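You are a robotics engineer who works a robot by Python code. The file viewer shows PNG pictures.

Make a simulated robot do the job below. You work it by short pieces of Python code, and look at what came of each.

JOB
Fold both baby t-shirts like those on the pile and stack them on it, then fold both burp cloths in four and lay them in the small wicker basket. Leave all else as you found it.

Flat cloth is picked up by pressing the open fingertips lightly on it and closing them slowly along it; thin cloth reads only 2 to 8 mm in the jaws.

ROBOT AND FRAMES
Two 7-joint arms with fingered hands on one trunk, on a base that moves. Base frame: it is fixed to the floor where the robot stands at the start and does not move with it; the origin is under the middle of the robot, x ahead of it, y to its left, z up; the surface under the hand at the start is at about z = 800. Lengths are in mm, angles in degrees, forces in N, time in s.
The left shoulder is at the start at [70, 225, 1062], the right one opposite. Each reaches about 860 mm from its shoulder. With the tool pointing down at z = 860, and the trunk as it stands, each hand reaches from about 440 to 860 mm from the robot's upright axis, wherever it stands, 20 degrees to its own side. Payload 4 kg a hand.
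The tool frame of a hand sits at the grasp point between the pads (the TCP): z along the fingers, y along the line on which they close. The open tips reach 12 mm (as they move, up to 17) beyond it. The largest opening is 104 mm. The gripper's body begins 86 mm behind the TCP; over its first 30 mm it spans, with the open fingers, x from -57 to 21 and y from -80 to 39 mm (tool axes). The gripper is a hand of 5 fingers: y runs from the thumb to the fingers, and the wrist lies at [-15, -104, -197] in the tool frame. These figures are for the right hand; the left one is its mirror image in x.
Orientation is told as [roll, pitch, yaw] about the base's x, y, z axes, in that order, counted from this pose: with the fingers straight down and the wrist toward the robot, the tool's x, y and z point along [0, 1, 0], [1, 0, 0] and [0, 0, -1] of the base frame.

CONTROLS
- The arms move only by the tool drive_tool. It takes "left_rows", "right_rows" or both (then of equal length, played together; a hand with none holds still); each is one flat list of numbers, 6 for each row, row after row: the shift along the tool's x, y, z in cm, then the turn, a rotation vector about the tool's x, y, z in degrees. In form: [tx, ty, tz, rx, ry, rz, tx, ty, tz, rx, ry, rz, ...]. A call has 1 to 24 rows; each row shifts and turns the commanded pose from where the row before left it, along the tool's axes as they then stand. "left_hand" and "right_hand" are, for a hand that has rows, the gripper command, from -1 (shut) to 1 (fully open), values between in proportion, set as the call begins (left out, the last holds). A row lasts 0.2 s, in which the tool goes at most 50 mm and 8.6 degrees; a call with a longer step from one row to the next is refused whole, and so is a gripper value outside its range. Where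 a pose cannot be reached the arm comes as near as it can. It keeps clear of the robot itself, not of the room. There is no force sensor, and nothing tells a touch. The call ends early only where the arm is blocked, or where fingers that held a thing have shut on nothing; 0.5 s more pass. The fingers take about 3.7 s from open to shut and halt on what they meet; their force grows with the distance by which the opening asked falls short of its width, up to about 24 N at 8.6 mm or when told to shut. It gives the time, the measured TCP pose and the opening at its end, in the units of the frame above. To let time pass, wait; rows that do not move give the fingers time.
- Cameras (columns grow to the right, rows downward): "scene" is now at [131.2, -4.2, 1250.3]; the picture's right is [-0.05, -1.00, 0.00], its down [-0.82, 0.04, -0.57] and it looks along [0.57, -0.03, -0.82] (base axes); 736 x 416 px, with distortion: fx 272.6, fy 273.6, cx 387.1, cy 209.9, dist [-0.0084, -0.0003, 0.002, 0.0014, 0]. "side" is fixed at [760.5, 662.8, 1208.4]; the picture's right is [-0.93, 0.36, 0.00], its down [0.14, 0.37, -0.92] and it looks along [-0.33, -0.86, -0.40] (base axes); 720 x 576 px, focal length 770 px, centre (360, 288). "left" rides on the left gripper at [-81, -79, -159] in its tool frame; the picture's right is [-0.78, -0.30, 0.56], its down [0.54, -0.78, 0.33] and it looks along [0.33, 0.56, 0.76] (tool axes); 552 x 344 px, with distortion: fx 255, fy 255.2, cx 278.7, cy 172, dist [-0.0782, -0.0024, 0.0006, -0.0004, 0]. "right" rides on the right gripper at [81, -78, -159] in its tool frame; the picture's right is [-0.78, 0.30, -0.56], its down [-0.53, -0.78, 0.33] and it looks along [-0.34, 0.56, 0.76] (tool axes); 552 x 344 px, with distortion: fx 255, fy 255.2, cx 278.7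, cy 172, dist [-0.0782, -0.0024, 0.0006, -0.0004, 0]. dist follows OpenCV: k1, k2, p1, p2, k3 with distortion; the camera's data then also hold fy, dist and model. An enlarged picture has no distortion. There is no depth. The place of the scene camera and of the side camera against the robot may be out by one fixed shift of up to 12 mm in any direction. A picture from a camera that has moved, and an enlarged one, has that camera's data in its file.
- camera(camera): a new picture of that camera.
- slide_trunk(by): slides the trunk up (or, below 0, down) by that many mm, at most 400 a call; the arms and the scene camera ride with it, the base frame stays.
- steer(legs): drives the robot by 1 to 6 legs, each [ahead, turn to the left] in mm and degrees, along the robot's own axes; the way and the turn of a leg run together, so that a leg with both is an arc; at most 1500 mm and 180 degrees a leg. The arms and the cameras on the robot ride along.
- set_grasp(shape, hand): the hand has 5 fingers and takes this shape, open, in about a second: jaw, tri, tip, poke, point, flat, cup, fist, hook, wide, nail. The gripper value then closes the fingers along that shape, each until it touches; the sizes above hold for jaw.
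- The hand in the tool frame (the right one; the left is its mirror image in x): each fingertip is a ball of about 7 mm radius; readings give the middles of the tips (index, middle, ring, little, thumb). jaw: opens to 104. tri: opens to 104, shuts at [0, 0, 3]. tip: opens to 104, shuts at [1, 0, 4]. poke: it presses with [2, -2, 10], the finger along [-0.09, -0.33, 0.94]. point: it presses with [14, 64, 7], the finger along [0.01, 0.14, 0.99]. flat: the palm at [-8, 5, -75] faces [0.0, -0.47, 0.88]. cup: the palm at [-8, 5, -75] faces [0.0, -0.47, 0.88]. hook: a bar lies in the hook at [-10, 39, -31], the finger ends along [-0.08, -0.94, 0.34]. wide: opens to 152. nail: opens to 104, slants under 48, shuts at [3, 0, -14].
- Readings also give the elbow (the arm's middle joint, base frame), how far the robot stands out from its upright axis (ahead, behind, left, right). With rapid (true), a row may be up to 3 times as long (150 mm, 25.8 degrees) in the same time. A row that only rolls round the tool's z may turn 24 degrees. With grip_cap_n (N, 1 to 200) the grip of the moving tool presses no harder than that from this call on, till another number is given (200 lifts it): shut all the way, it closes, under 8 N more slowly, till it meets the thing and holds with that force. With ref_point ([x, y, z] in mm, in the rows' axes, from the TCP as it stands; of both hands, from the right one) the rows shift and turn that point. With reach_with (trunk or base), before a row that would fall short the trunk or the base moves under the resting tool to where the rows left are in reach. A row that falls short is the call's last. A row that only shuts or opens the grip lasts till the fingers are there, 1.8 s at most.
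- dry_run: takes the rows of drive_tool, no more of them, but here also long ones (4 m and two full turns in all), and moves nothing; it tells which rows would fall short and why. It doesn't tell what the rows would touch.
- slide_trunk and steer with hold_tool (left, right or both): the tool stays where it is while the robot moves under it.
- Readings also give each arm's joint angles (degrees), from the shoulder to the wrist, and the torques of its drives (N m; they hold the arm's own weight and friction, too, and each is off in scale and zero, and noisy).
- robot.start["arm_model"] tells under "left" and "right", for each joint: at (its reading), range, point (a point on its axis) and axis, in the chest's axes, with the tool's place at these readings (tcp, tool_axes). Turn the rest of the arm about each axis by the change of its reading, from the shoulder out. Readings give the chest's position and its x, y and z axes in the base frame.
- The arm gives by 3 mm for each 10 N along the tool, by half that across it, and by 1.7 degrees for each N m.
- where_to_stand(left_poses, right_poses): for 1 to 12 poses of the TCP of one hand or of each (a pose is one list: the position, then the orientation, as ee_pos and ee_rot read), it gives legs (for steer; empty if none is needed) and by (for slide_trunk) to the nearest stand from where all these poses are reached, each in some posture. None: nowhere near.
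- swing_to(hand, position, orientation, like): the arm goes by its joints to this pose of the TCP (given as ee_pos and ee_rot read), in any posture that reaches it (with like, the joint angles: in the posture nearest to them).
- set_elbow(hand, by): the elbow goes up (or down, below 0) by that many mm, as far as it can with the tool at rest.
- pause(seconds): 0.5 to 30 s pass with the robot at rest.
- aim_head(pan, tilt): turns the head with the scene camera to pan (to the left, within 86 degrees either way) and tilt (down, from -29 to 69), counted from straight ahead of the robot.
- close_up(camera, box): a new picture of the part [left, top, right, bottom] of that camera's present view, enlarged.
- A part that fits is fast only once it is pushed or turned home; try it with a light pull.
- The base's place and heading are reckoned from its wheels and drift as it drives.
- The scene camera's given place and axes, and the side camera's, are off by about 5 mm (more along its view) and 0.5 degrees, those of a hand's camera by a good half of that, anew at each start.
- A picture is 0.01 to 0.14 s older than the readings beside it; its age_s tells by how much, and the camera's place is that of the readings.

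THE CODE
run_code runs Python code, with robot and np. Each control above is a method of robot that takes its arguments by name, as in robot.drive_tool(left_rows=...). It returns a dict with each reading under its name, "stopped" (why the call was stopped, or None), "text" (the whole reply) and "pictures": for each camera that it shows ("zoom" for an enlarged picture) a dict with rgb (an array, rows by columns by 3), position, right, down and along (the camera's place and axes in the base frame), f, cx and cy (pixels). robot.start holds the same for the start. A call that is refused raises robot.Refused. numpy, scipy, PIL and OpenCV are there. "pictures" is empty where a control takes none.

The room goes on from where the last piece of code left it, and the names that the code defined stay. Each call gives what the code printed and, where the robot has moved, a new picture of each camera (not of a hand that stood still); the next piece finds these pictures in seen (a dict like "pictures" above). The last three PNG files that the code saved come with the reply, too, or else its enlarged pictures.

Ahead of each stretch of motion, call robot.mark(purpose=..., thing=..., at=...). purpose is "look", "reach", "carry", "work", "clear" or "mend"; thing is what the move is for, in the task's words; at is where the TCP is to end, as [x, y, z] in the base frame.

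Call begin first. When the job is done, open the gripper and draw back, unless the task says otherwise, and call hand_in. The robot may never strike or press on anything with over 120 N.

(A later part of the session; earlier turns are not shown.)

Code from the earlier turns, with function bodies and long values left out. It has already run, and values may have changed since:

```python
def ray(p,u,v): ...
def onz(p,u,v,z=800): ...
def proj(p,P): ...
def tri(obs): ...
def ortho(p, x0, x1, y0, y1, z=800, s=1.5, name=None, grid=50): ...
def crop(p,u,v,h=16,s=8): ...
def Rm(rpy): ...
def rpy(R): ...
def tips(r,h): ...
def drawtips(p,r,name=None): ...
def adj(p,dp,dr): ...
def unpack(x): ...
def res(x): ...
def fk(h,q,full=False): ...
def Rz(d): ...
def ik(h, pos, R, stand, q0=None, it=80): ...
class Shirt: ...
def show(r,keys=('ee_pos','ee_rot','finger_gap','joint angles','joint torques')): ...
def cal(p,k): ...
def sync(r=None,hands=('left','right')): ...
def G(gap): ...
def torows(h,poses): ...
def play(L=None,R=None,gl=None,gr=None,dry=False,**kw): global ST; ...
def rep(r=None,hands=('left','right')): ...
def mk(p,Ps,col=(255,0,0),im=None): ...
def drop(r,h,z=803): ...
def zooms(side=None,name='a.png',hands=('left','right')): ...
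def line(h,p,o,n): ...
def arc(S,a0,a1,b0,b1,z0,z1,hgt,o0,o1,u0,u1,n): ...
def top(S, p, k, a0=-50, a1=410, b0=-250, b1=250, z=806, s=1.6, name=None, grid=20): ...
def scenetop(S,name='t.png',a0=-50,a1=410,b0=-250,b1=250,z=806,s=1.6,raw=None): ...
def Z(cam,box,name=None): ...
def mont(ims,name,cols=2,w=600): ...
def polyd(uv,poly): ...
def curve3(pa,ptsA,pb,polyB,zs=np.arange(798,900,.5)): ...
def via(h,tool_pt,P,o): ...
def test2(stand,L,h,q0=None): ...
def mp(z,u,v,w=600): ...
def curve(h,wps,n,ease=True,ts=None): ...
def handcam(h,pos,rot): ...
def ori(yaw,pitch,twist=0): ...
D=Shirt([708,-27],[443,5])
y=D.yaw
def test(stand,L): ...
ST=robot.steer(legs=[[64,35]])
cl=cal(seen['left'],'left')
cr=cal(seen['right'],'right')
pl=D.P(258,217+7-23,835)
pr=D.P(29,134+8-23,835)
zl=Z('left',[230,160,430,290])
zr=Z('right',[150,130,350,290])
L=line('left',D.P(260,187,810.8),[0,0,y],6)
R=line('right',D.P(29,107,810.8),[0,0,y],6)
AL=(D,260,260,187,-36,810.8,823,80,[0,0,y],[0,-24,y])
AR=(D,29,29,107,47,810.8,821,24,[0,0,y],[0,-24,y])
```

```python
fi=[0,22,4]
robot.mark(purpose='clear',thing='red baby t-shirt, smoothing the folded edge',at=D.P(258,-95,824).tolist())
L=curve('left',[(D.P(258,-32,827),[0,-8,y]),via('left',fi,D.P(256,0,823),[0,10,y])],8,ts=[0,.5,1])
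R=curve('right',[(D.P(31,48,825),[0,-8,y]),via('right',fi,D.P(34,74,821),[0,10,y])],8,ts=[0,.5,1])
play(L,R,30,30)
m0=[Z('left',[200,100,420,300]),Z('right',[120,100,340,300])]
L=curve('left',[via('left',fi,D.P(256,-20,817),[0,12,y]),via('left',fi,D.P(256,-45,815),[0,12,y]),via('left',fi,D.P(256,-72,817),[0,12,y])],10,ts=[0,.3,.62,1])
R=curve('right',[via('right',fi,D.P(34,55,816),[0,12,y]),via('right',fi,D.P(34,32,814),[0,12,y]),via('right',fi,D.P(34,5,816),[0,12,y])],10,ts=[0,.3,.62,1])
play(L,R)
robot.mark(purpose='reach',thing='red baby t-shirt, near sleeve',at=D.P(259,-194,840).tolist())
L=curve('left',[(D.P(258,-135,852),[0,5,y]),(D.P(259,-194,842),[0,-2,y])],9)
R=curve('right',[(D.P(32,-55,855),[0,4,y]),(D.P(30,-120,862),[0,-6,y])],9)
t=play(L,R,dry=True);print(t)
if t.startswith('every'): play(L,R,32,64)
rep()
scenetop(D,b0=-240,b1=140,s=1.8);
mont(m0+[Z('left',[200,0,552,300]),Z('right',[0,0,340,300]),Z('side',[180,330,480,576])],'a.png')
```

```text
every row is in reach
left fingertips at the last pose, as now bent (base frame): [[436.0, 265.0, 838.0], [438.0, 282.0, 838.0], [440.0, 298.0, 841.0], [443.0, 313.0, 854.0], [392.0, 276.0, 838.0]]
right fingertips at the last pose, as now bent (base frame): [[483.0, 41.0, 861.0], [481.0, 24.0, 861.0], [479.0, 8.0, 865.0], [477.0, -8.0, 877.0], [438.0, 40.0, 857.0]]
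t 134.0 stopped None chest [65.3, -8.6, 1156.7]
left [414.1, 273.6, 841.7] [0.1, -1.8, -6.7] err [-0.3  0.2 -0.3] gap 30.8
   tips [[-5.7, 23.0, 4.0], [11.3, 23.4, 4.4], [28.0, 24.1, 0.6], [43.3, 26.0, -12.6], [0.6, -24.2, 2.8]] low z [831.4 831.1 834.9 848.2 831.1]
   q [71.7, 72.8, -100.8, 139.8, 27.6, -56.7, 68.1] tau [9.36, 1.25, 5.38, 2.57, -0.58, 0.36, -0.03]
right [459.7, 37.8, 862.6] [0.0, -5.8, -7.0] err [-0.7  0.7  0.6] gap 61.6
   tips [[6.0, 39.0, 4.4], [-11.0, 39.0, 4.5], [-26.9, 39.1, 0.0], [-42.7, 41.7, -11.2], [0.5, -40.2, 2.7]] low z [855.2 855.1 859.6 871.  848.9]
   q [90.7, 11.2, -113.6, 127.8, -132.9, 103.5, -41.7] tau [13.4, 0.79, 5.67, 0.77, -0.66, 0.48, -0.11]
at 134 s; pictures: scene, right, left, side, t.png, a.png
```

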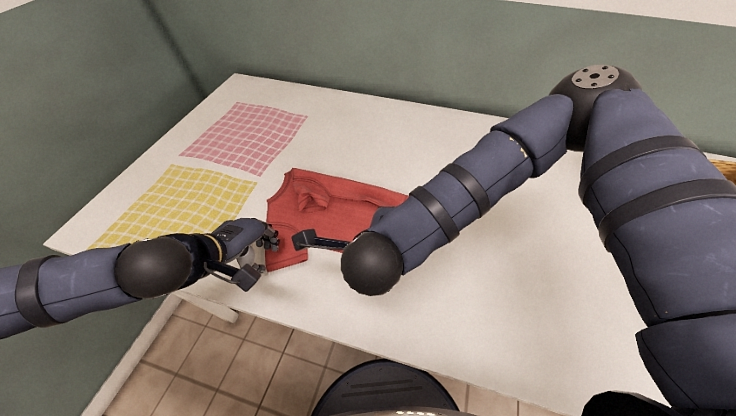

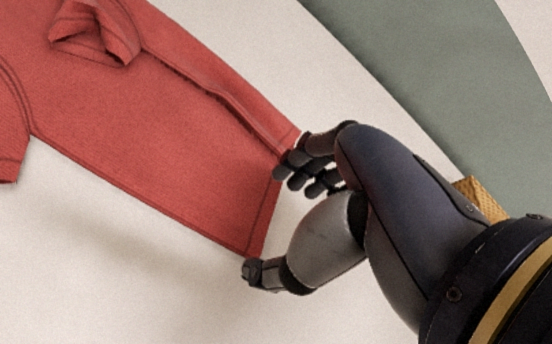

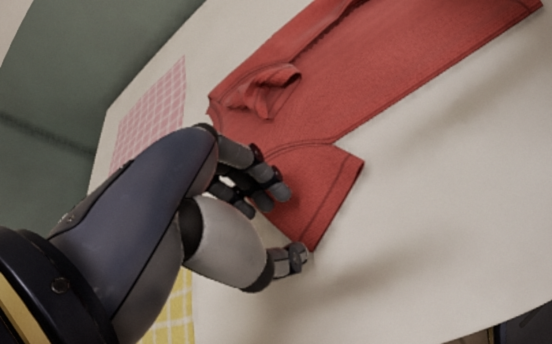

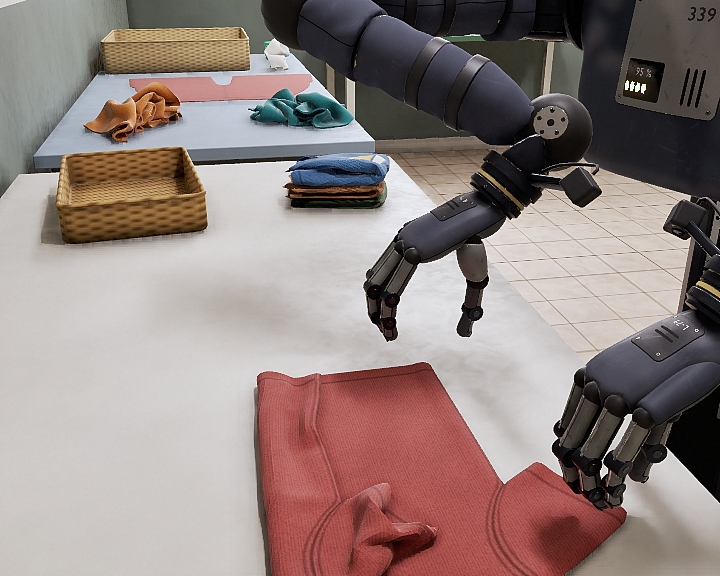

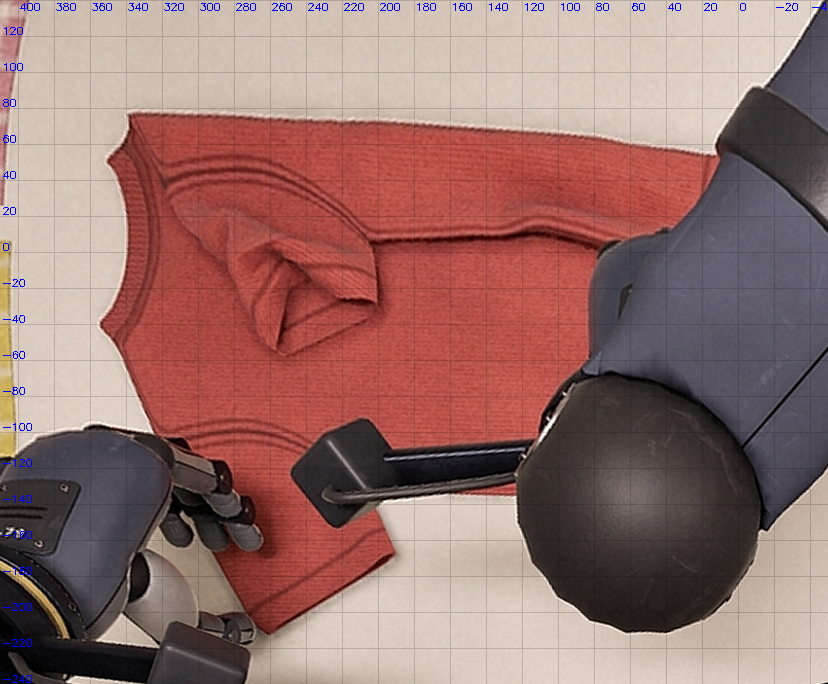

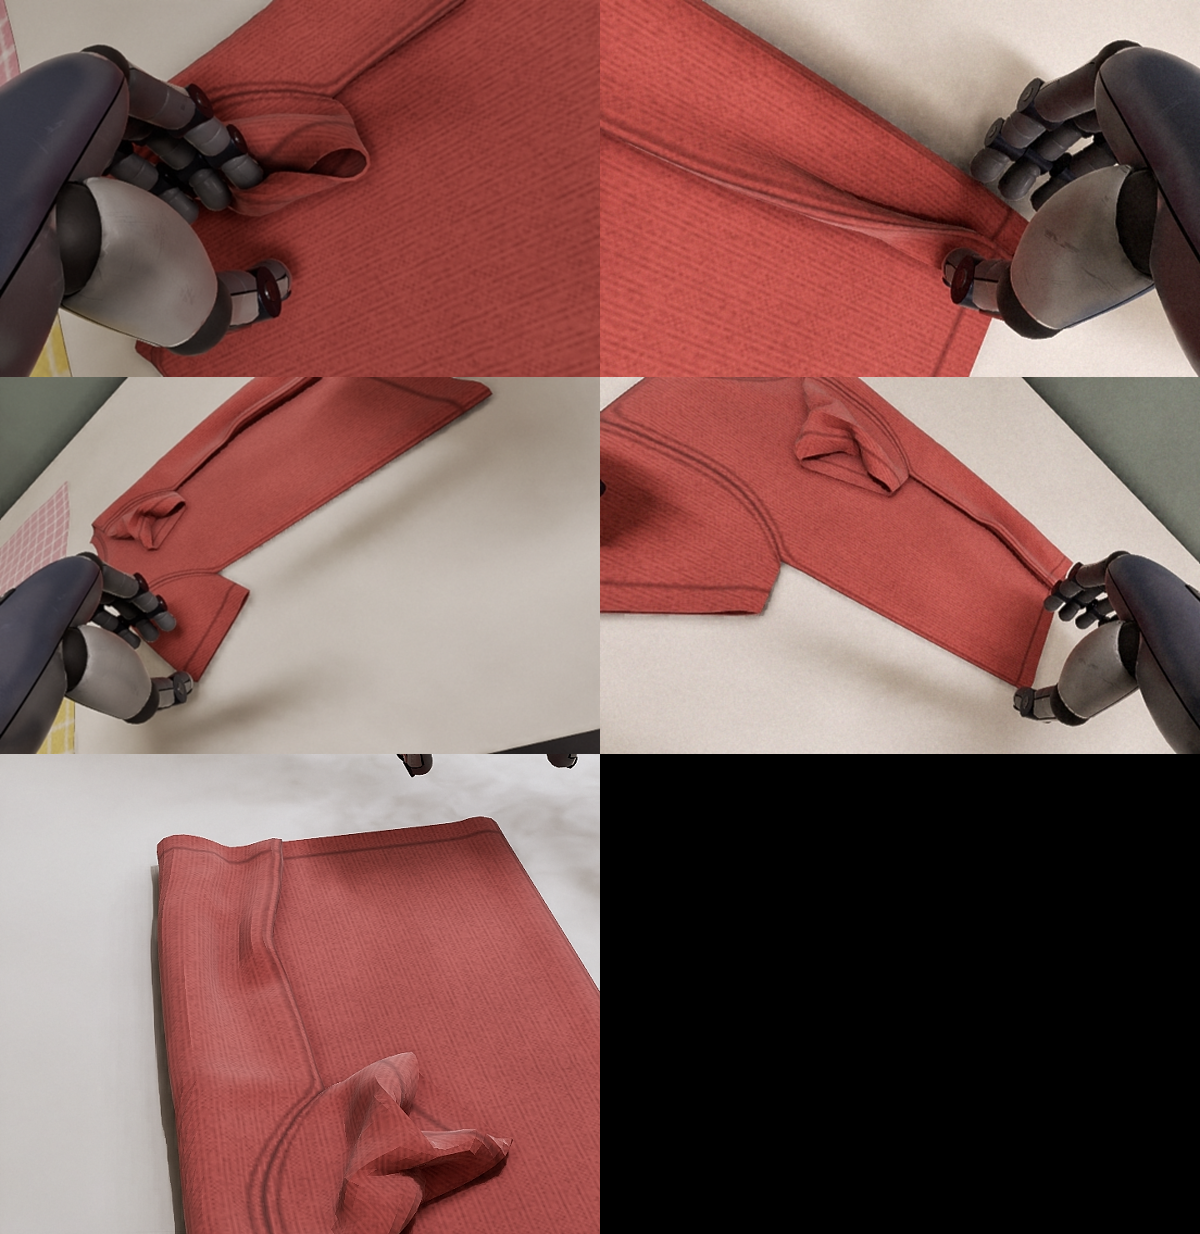

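```python
a=Z('side',[320,466,460,576]); d=Z('scene',[280,170,350,225]); b=Z('right',[35,0,155,85]); c=Z('left',[215,45,325,130])
mont([a,d,b,c],'a.png')
cl=cal(seen['left'],'left');cr=cal(seen['right'],'right')
print([D.ab(onz(cl,*q,805)).round(0) for q in [(314,250),(364,162),(543,5)]],[D.ab(onz(cr,*q,805)).round(0) for q in [(31,133),(150,205),(245,257),(301,131)]])
```

```text
[array([ 262., -213.]), array([ 191., -167.]), array([   1., -137.])] [array([ 207., -131.]), array([ 108., -134.]), array([  15., -135.]), array([-6., 61.])]
at 134 s; pictures: a.png
```

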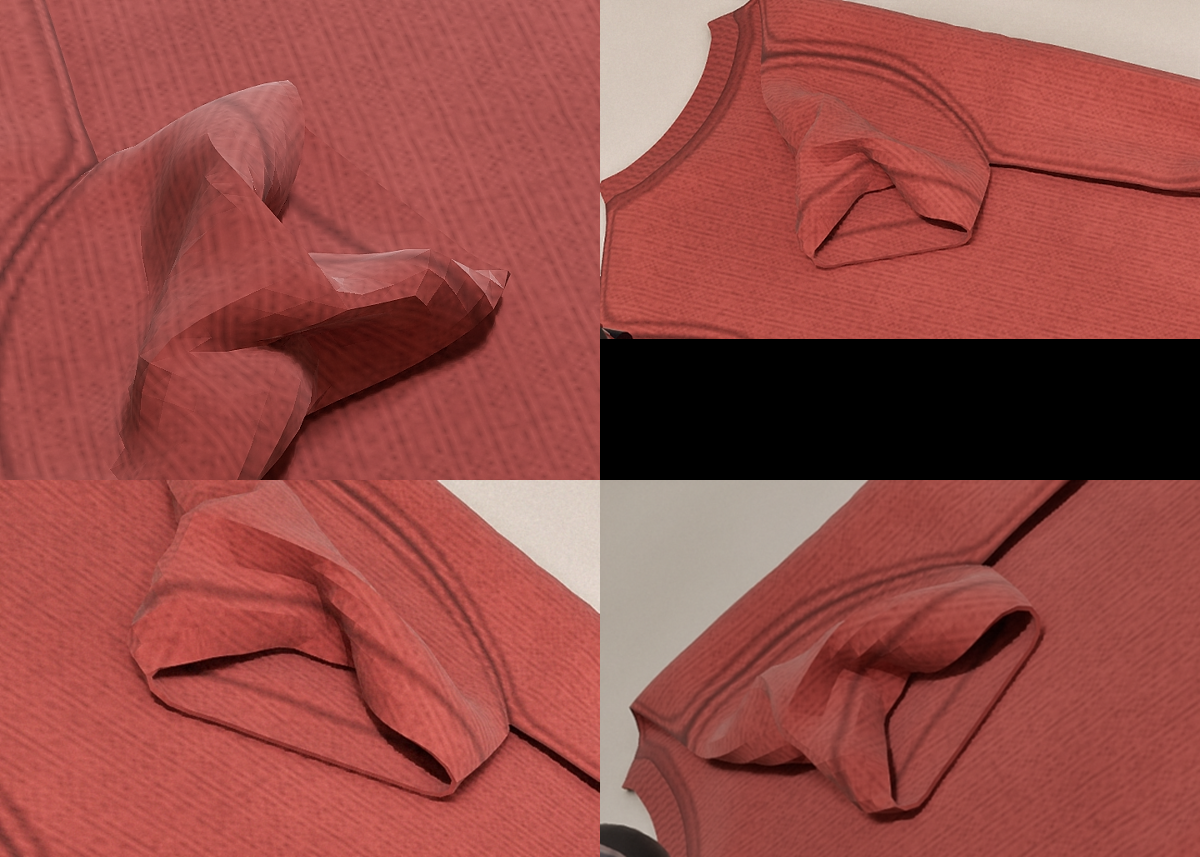

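```python
robot.mark(purpose='mend',thing='smooth rucked sleeve of red baby t-shirt',at=D.P(250,-80,826).tolist())
o=[0,12,y]
L=curve('left',[via('left',fi,D.P(252,-60,868),[0,6,y]),via('left',fi,D.P(248,26,848),o),via('left',fi,D.P(248,28,826),o),via('left',fi,D.P(247,0,818),o),via('left',fi,D.P(245,-30,815),o),via('left',fi,D.P(245,-58,817),o)],20,ts=[0,.25,.45,.57,.72,.86,1])
play(L)
robot.mark(purpose='reach',thing='red baby t-shirt, near sleeve',at=D.P(258,-195,811).tolist())
play(curve('left',[(D.P(254,-130,848),[0,5,y]),(D.P(258,-195,832),[0,-2,y])],8)); rep(hands=['left'])
cl=cal(robot.camera(camera='left')['pictures']['left'],'left')
zl=Z('left',[230,130,430,300])
mont([mk(cal(zl,'left'),drop(ST,'left')),Z('scene',[250,155,370,275])],'a.png')
```

```text
t 140.3 stopped None chest [65.2, -8.7, 1157.9]
left [412.8, 272.4, 831.4] [0.1, -1.9, -6.6] err [-0.5 -0.1 -0.6] gap 30.8
   tips [[-5.7, 23.0, 4.0], [11.3, 23.4, 4.4], [28.0, 24.1, 0.6], [43.3, 26.0, -12.6], [0.6, -24.2, 2.8]] low z [821.2 820.8 824.6 837.9 820.8]
   q [70.1, 72.1, -101.7, 139.0, 24.6, -56.1, 69.7] tau [8.64, 1.48, 5.45, 2.87, -0.69, 0.34, 0.04]
at 140 s; pictures: scene, left, side, a.png
```

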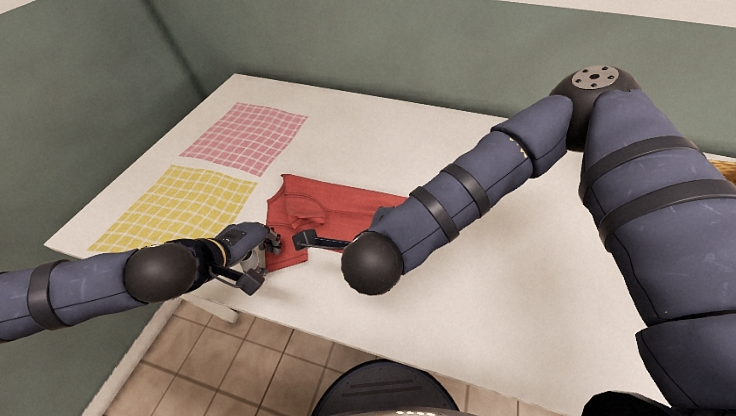

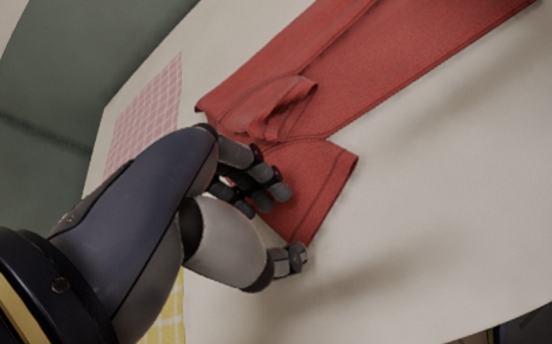

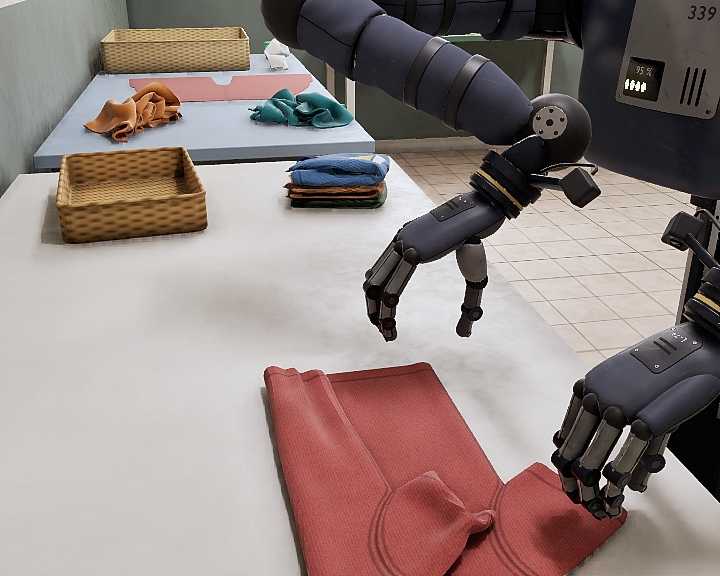

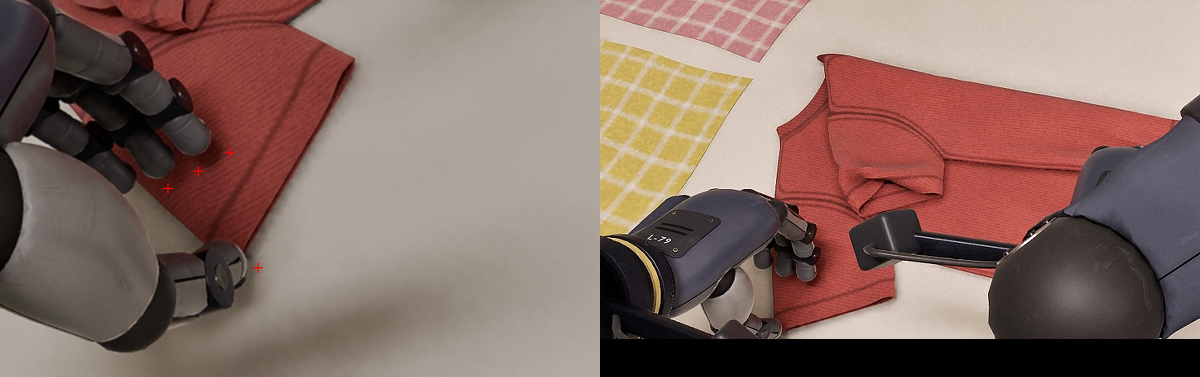

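```python
scenetop(D,b0=-240,b1=140,s=1.8);
pr_=robot.camera(camera='right')['pictures']['right']; top(D,pr_,'right',b0=-240,b1=140,s=1.5,name='a.png');
```

```text
at 140 s; pictures: t.png, a.png
```

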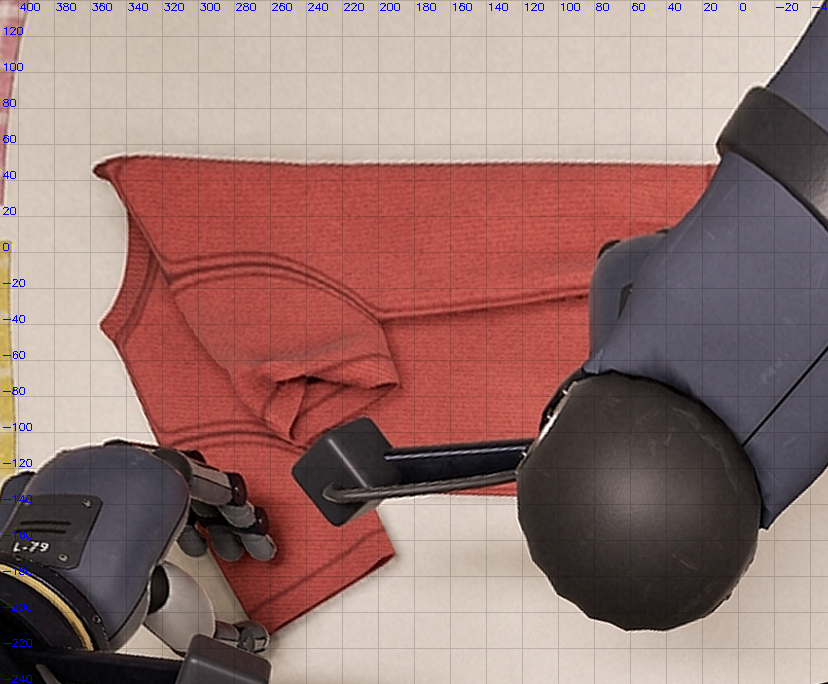

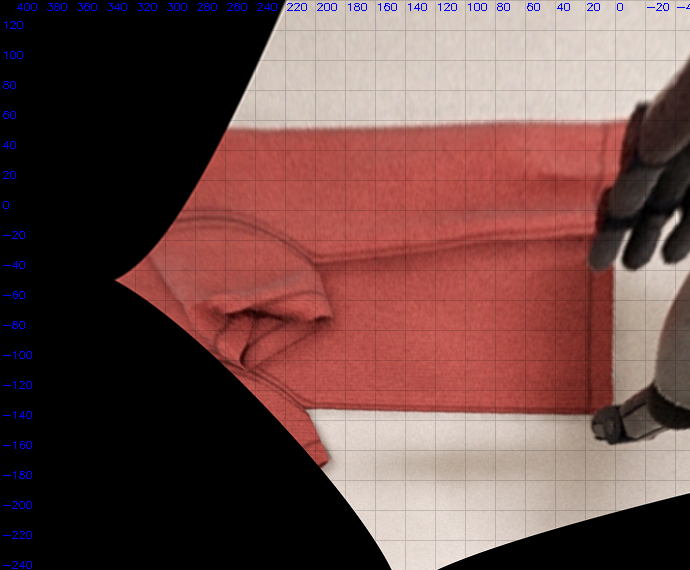

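```python
thL=[0,-24,2.8]; thR=[0,-40,2.7]; oL=[0,-18,y]; oR=[0,-13,y]
robot.mark(purpose='mend',thing='roll far fold of red baby t-shirt back to width',at=D.P(262,60,824).tolist())
L=curve('left',[via('left',thL,D.P(260,-110,850),[0,-10,y]),via('left',thL,D.P(262,-14,838),oL),via('left',thL,D.P(262,-10,813.5),oL)],13,ts=[0,.35,.72,1])
R=curve('right',[via('right',thR,D.P(38,-80,852),[0,-10,y]),via('right',thR,D.P(45,-6,838),oR),via('right',thR,D.P(45,-3,813),oR)],13,ts=[0,.35,.72,1])
t=play(L,R,dry=True);print(t[:30])
play(L,R); rep()
play(curve('left',[via('left',thL,D.P(262,34,813.5),oL)],8),curve('right',[via('right',thR,D.P(45,33,813),oR)],8)); rep()
scenetop(D,b0=-240,b1=140,s=1.8);
mont([Z('left',[200,0,552,300]),Z('right',[0,0,340,300]),Z('side',[180,330,480,576])],'a.png')
```

```text
every row is in reach
left fin
t 143.2 stopped None chest [65.4, -8.7, 1158.1]
left [619.7, 251.7, 823.7] [-0.2, -17.9, -7.0] err [0.4 0.1 0.1] gap 30.8
   tips [[-5.7, 23.0, 4.0], [11.3, 23.4, 4.4], [28.0, 24.1, 0.6], [43.3, 26.0, -12.6], [0.6, -24.2, 2.8]] low z [820.  819.7 823.4 836.5 806.6]
   q [68.6, 49.1, -95.2, 106.0, 14.9, -42.0, 74.4] tau [14.41, 1.2, 7.43, 2.11, -0.75, 0.24, 0.05]
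right [616.5, 34.1, 825.2] [-0.1, -12.9, -7.0] err [0.  0.7 0.6] gap 61.6
   tips [[6.0, 39.0, 4.4], [-11.0, 39.0, 4.5], [-26.9, 39.1, 0.0], [-42.7, 41.7, -11.2], [0.5, -40.2, 2.7]] low z [822.6 822.5 827.  838.5 806.6]
   q [90.7, 16.1, -121.2, 105.3, -144.8, 84.2, -55.3] tau [16.31, -0.54, 6.15, 0.05, -0.93, 0.49, -0.01]
t 145.2 stopped None chest [65.3, -8.9, 1158.8]
left [663.0, 246.5, 823.4] [-0.1, -17.8, -7.1] err [ 0.1  0.1 -0.2] gap 31.2
   tips [[-5.7, 23.0, 4.0], [11.3, 23.4, 4.4], [28.0, 24.1, 0.6], [43.3, 26.0, -12.6], [0.6, -24.2, 2.8]] low z [819.6 819.3 823.1 836.3 806.3]
   q [71.2, 43.1, -96.1, 96.5, 19.3, -38.6, 72.0] tau [16.26, 0.66, 7.27, 1.53, -0.66, 0.38, -0.01]
right [652.2, 29.3, 824.6] [-0.1, -12.9, -7.0] err [-0.   0.2 -0. ] gap 61.6
   tips [[6.0, 39.0, 4.4], [-11.0, 39.0, 4.5], [-26.9, 39.1, 0.0], [-42.7, 41.7, -11.2], [0.5, -40.2, 2.7]] low z [822.  821.9 826.4 837.9 806. ]
   q [90.9, 17.1, -121.3, 99.6, -144.6, 78.7, -59.2] tau [17.15, 0.49, 6.57, -0.17, -0.96, 0.47, -0.03]
at 145 s; pictures: scene, right, left, side, t.png, a.png
```

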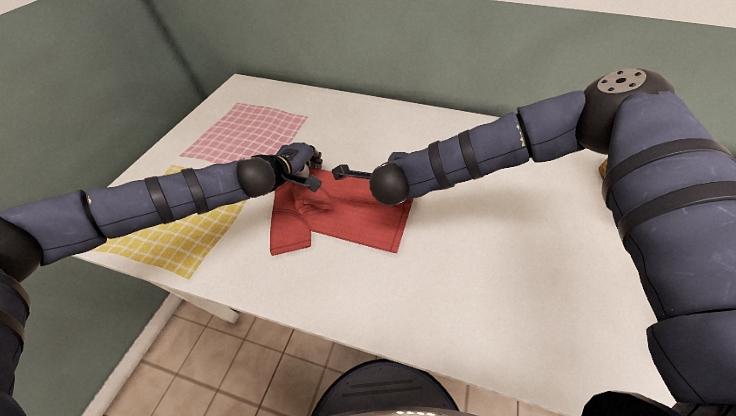

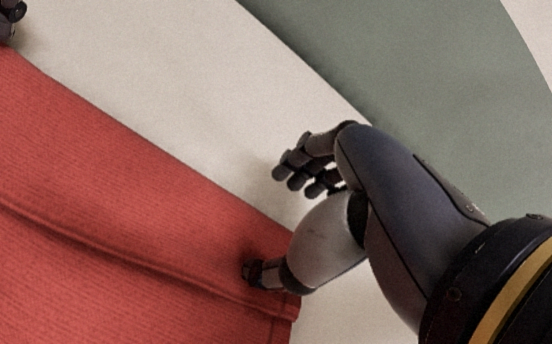

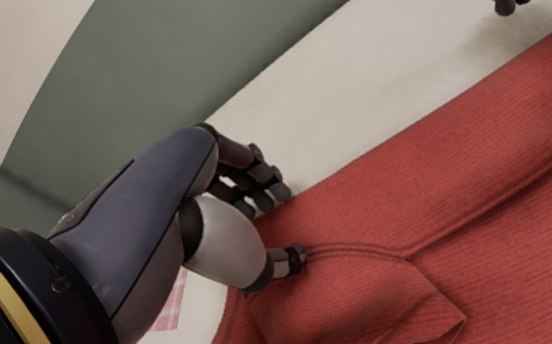

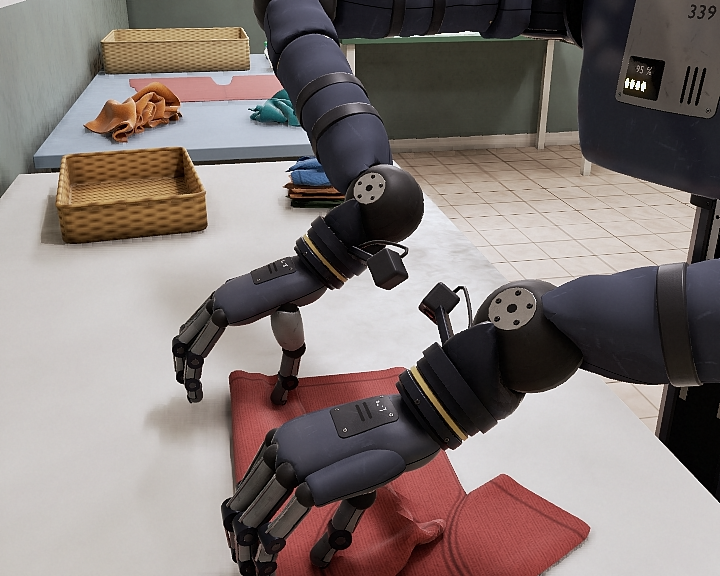

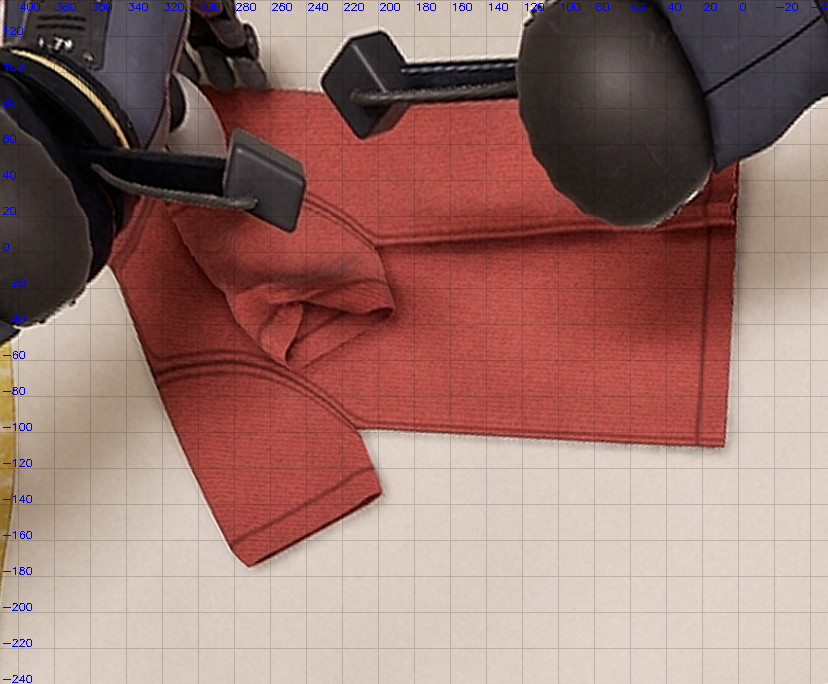

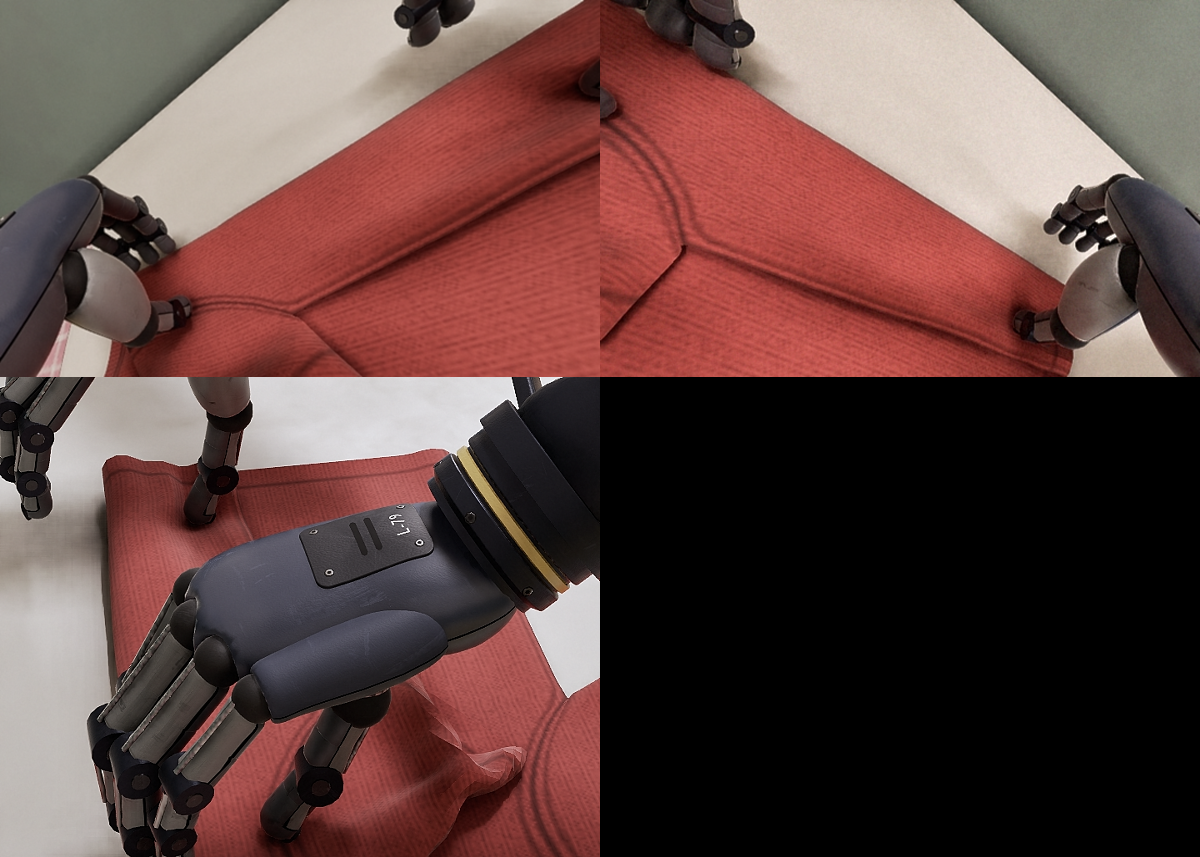

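```python
robot.mark(purpose='mend',thing='re-lay far flap of red baby t-shirt',at=D.P(250,-30,820).tolist())
L=curve('left',[(D.P(258,45,850),[0,-10,y]),(D.P(250,-28,850),[0,-2,y]),(D.P(250,-30,819.5),[0,0,y])],13,ts=[0,.25,.68,1])
R=curve('right',[(D.P(43,62,838),[0,-10,y]),(D.P(40,17,834),[0,-6,y]),(D.P(40,16,813.5),[0,-5,y])],13,ts=[0,.25,.68,1])
play(L,R,31,24); rep()
m0=[Z('left',[200,100,420,300]),Z('right',[120,100,340,300])]
play(line('left',D.P(250,-30,819.5),[0,0,y],7),None,0,grip_cap_n=12); rep(hands=['left'])
mont(m0+[Z('left',[200,100,420,300]),Z('side',[180,330,520,576])],'a.png')
```

```text
t 148.0 stopped None chest [65.2, -8.8, 1158.4]
left [576.9, 245.3, 819.2] [-0.1, 0.2, -6.7] err [ 0.7  0.5 -0.3] gap 30.4
   tips [[-5.7, 21.7, 4.2], [11.3, 23.4, 4.4], [28.0, 24.1, 0.6], [43.3, 26.0, -12.6], [0.3, -22.5, 3.1]] low z [807.9 807.7 811.5 824.6 809.2]
   q [81.0, 46.5, -104.2, 107.1, 43.5, -49.8, 62.7] tau [15.24, -0.24, 7.13, 1.13, -0.47, 0.43, 0.03]
right [596.8, 31.6, 814.8] [-0.2, -4.9, -7.0] err [0.1 0.8 1.3] gap 23.2
   tips [[5.5, 17.9, 4.2], [-10.6, 18.4, 3.5], [-26.6, 20.0, 0.0], [-43.2, 21.0, -12.6], [-0.2, -19.9, 2.7]] low z [805.1 805.9 809.6 822.3 803.4]
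   q [90.3, 18.1, -119.2, 105.9, -138.4, 80.4, -58.6] tau [15.89, 0.23, 6.32, 0.53, -0.62, 0.27, -0.08]
t 151.2 stopped None chest [65.2, -8.8, 1158.4]
left [576.7, 245.3, 819.5] [-0.1, 0.2, -6.7] err [0.5 0.5 0. ] gap 0.0
   tips [[-5.5, 6.1, 5.3], [11.0, 4.4, 5.0], [27.9, 0.4, -0.4], [41.4, 2.3, -11.9], [0.6, -7.0, 5.0]] low z [807.2 807.5 812.8 824.3 807.5]
   q [81.0, 46.5, -104.2, 107.1, 43.5, -49.9, 62.7] tau [15.35, 0.4, 7.17, 0.9, -0.53, 0.28, -0.02]
at 153 s; pictures: scene, right, left, side, a.png
```

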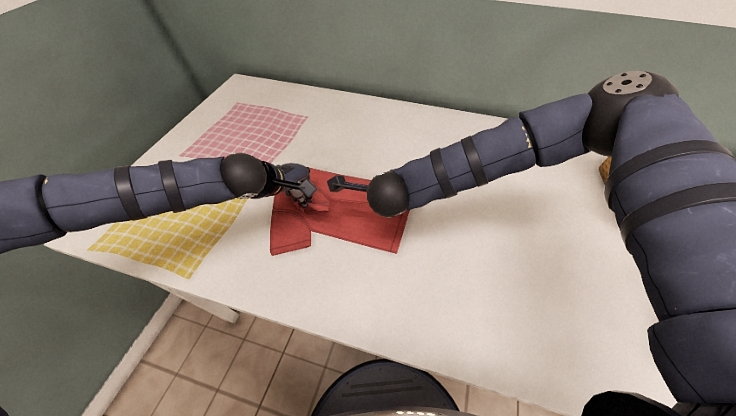

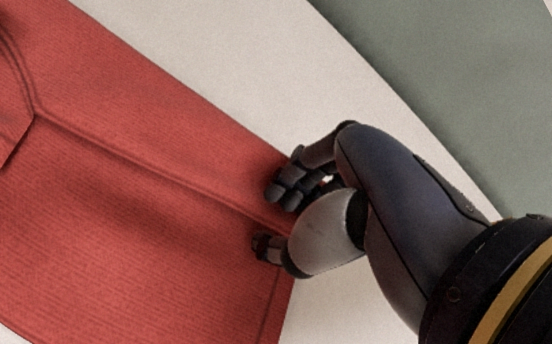

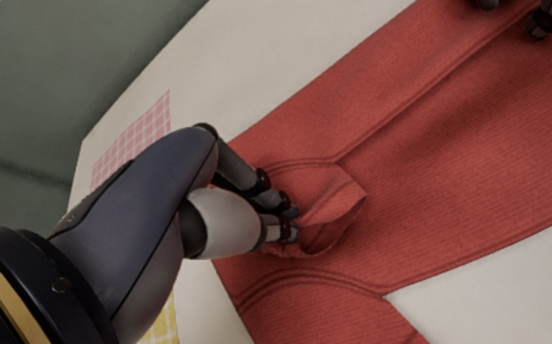

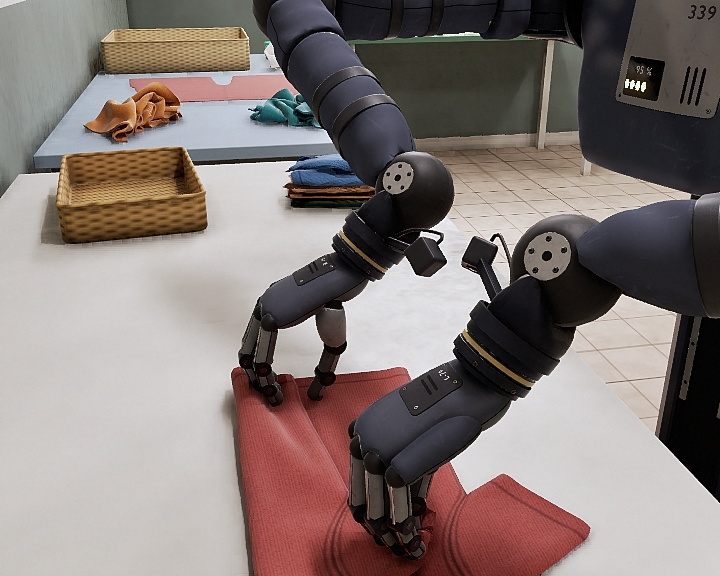

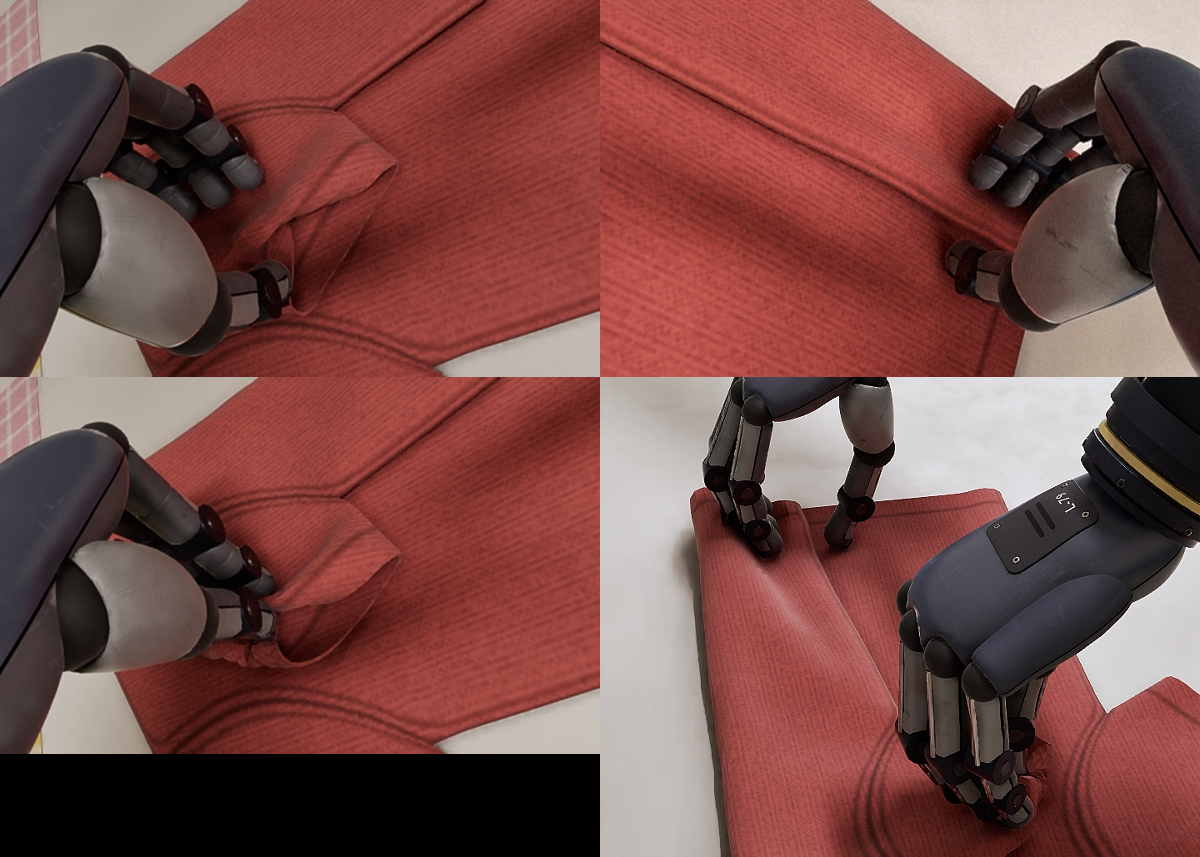

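```python
L=curve('left',[(D.P(250,-15,850),[0,-3,y]),(D.P(248,25,862),[0,-8,y])],7)
R=line('right',D.P(40,33,813.6),[0,-2.8,y],7)
play(L,R,0,57,grip_cap_n=200); rep()
scenetop(D,b0=-200,b1=160,s=1.8);
mont([Z('left',[150,0,552,300]),Z('right',[0,0,340,300]),Z('side',[180,330,520,576])],'a.png')
```

```text
t 158.8 stopped None chest [65.4, -8.9, 1158.3]
left [630.7, 236.2, 862.1] [0.0, -8.1, -6.8] err [0.2 0.  0.1] gap 0.0
   tips [[-6.9, 5.9, 5.0], [11.6, 4.2, 4.7], [27.9, 0.4, -0.4], [41.4, 2.3, -11.9], [1.1, -5.0, 4.5]] low z [851.  851.  855.6 867.2 849.9]
   q [82.6, 43.8, -100.8, 103.2, 39.8, -47.6, 63.9] tau [15.94, -0.94, 8.0, 0.48, -0.71, 0.45, 0.02]
right [613.5, 28.9, 814.1] [-0.1, -2.7, -7.0] err [-0.   0.2  0.5] gap 28.1
   tips [[5.9, 17.8, 3.0], [-11.1, 18.7, 2.6], [-28.3, 15.2, 0.8], [-43.5, 18.3, -12.6], [-0.4, -20.2, 2.4]] low z [804.9 805.4 807.1 820.6 803.8]
   q [90.7, 19.3, -118.5, 102.6, -135.9, 76.6, -62.7] tau [15.5, -0.65, 5.92, 0.21, -0.63, 0.29, -0.02]
at 162 s; pictures: scene, right, left, side, t.png, a.png
```

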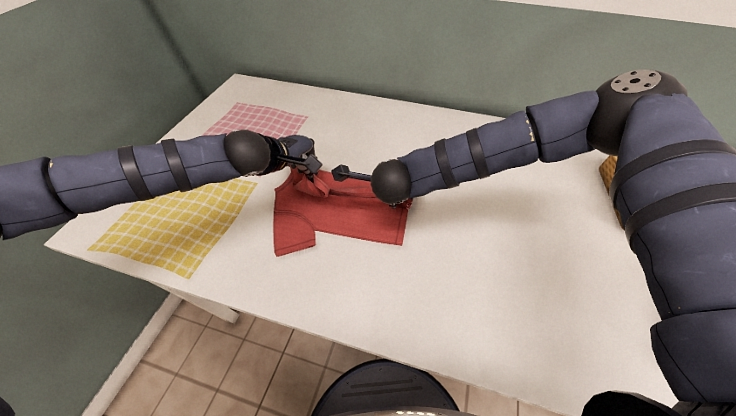

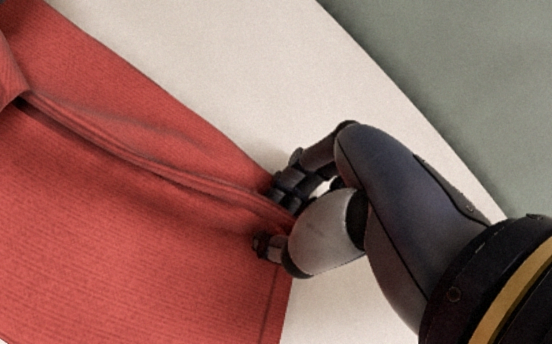

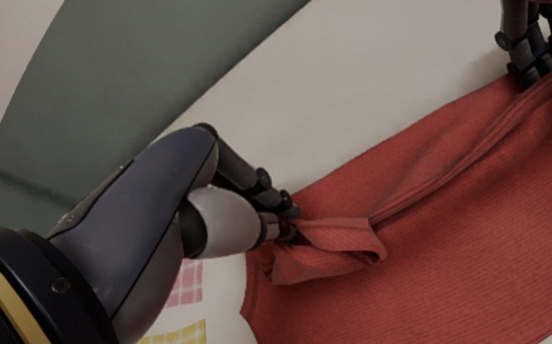

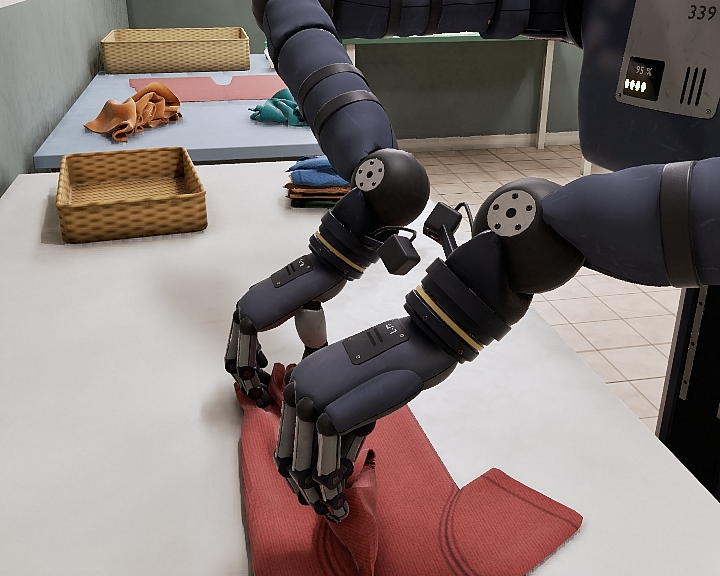

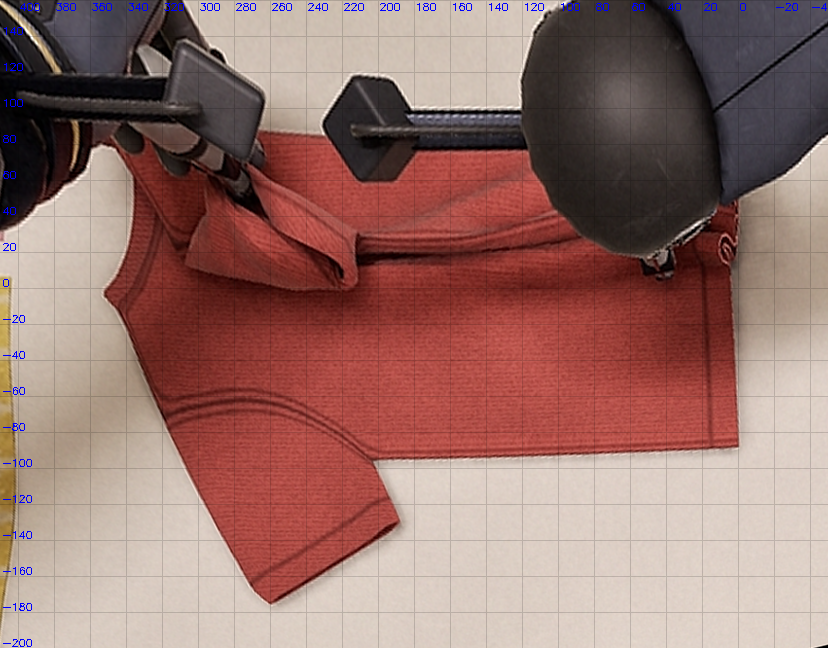

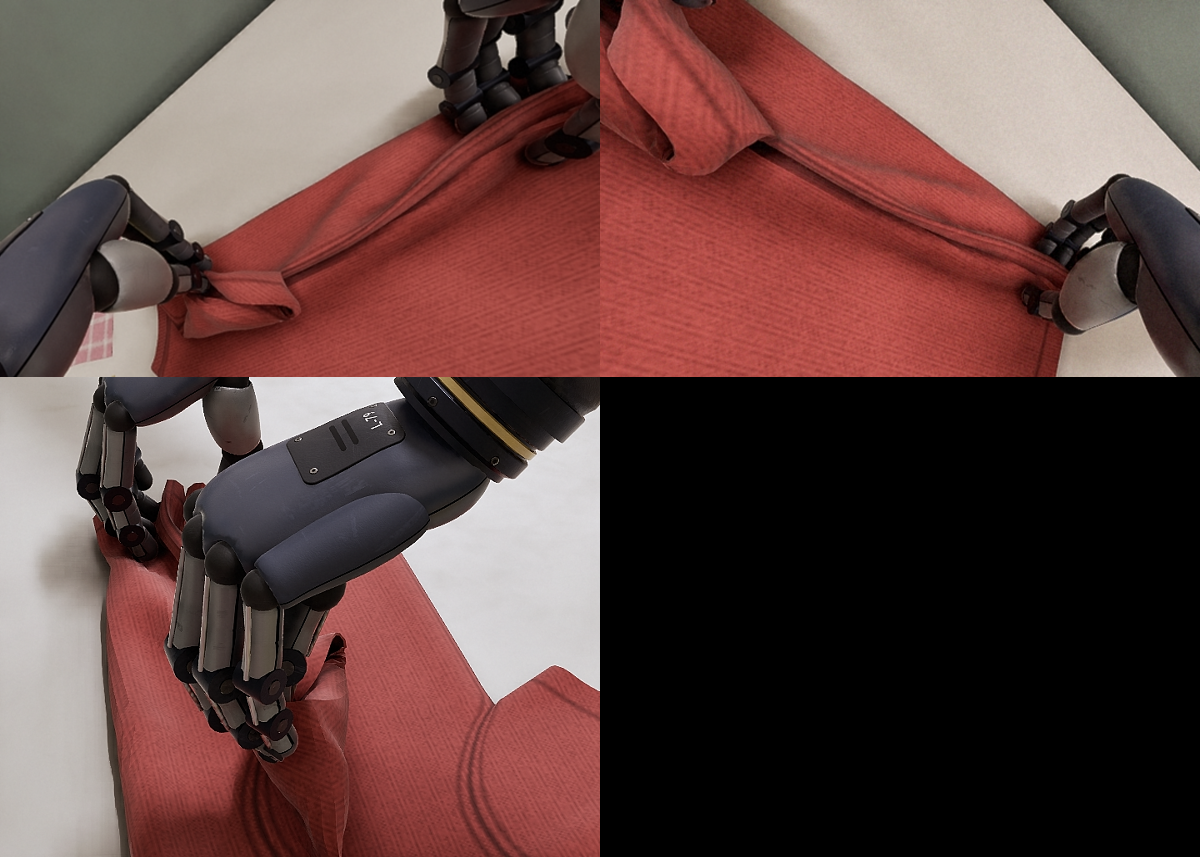

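```python
print(ST['text'])
r=robot.camera(camera='right'); print(r['text'])
mont([Z('right',[190,130,350,290]),Z('left',[440,0,552,110]),Z('side',[220,340,340,436]),Z('scene',[360,160,440,230])],'a.png')
```

```text
clock: 158.8
left_ee_pos: [630.7, 236.2, 862.1]
left_ee_rot: [0.0, -8.1, -6.8]
left_finger_gap: 0.0
left_shape: jaw
left_fingertips: [[-6.9, 5.9, 5.0], [11.6, 4.2, 4.7], [27.9, 0.4, -0.4], [41.4, 2.3, -11.9], [1.1, -5.0, 4.5]]
left_joint angles: [82.6, 43.8, -100.8, 103.2, 39.8, -47.6, 63.9]
left_joint torques: [15.94, -0.94, 8.0, 0.48, -0.71, 0.45, 0.02]
left_elbow: [294.0, 483.0, 1122.0]
right_ee_pos: [613.5, 28.9, 814.1]
right_ee_rot: [-0.1, -2.7, -7.0]
right_finger_gap: 28.1
right_shape: jaw
right_fingertips: [[5.9, 17.8, 3.0], [-11.1, 18.7, 2.6], [-28.3, 15.2, 0.8], [-43.5, 18.3, -12.6], [-0.4, -20.2, 2.4]]
right_joint angles: [90.7, 19.3, -118.5, 102.6, -135.9, 76.6, -62.7]
right_joint torques: [15.5, -0.65, 5.92, 0.21, -0.63, 0.29, -0.02]
right_elbow: [506.0, -246.0, 1152.0]
left joints allow a turn about the tool's z of: [30.0, -140.0]
right joints allow a turn about the tool's z of: [280.0, -70.0]
trunk travel left (down, up): [-653.0, 287.0]
robot x, y, heading: [64.1, -14.1, 11.0]
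stands out: [650.0, 270.0, 510.0, 390.0]
chest position: [65.4, -8.9, 1158.3]
chest axes: [[0.9814, 0.1922, -0.0002], [-0.1922, 0.9814, 0.0], [0.0002, 0.0, 1.0]]
head pan, tilt: [-4.9, 55.0]
taken
at 169 s; pictures: a.png
```

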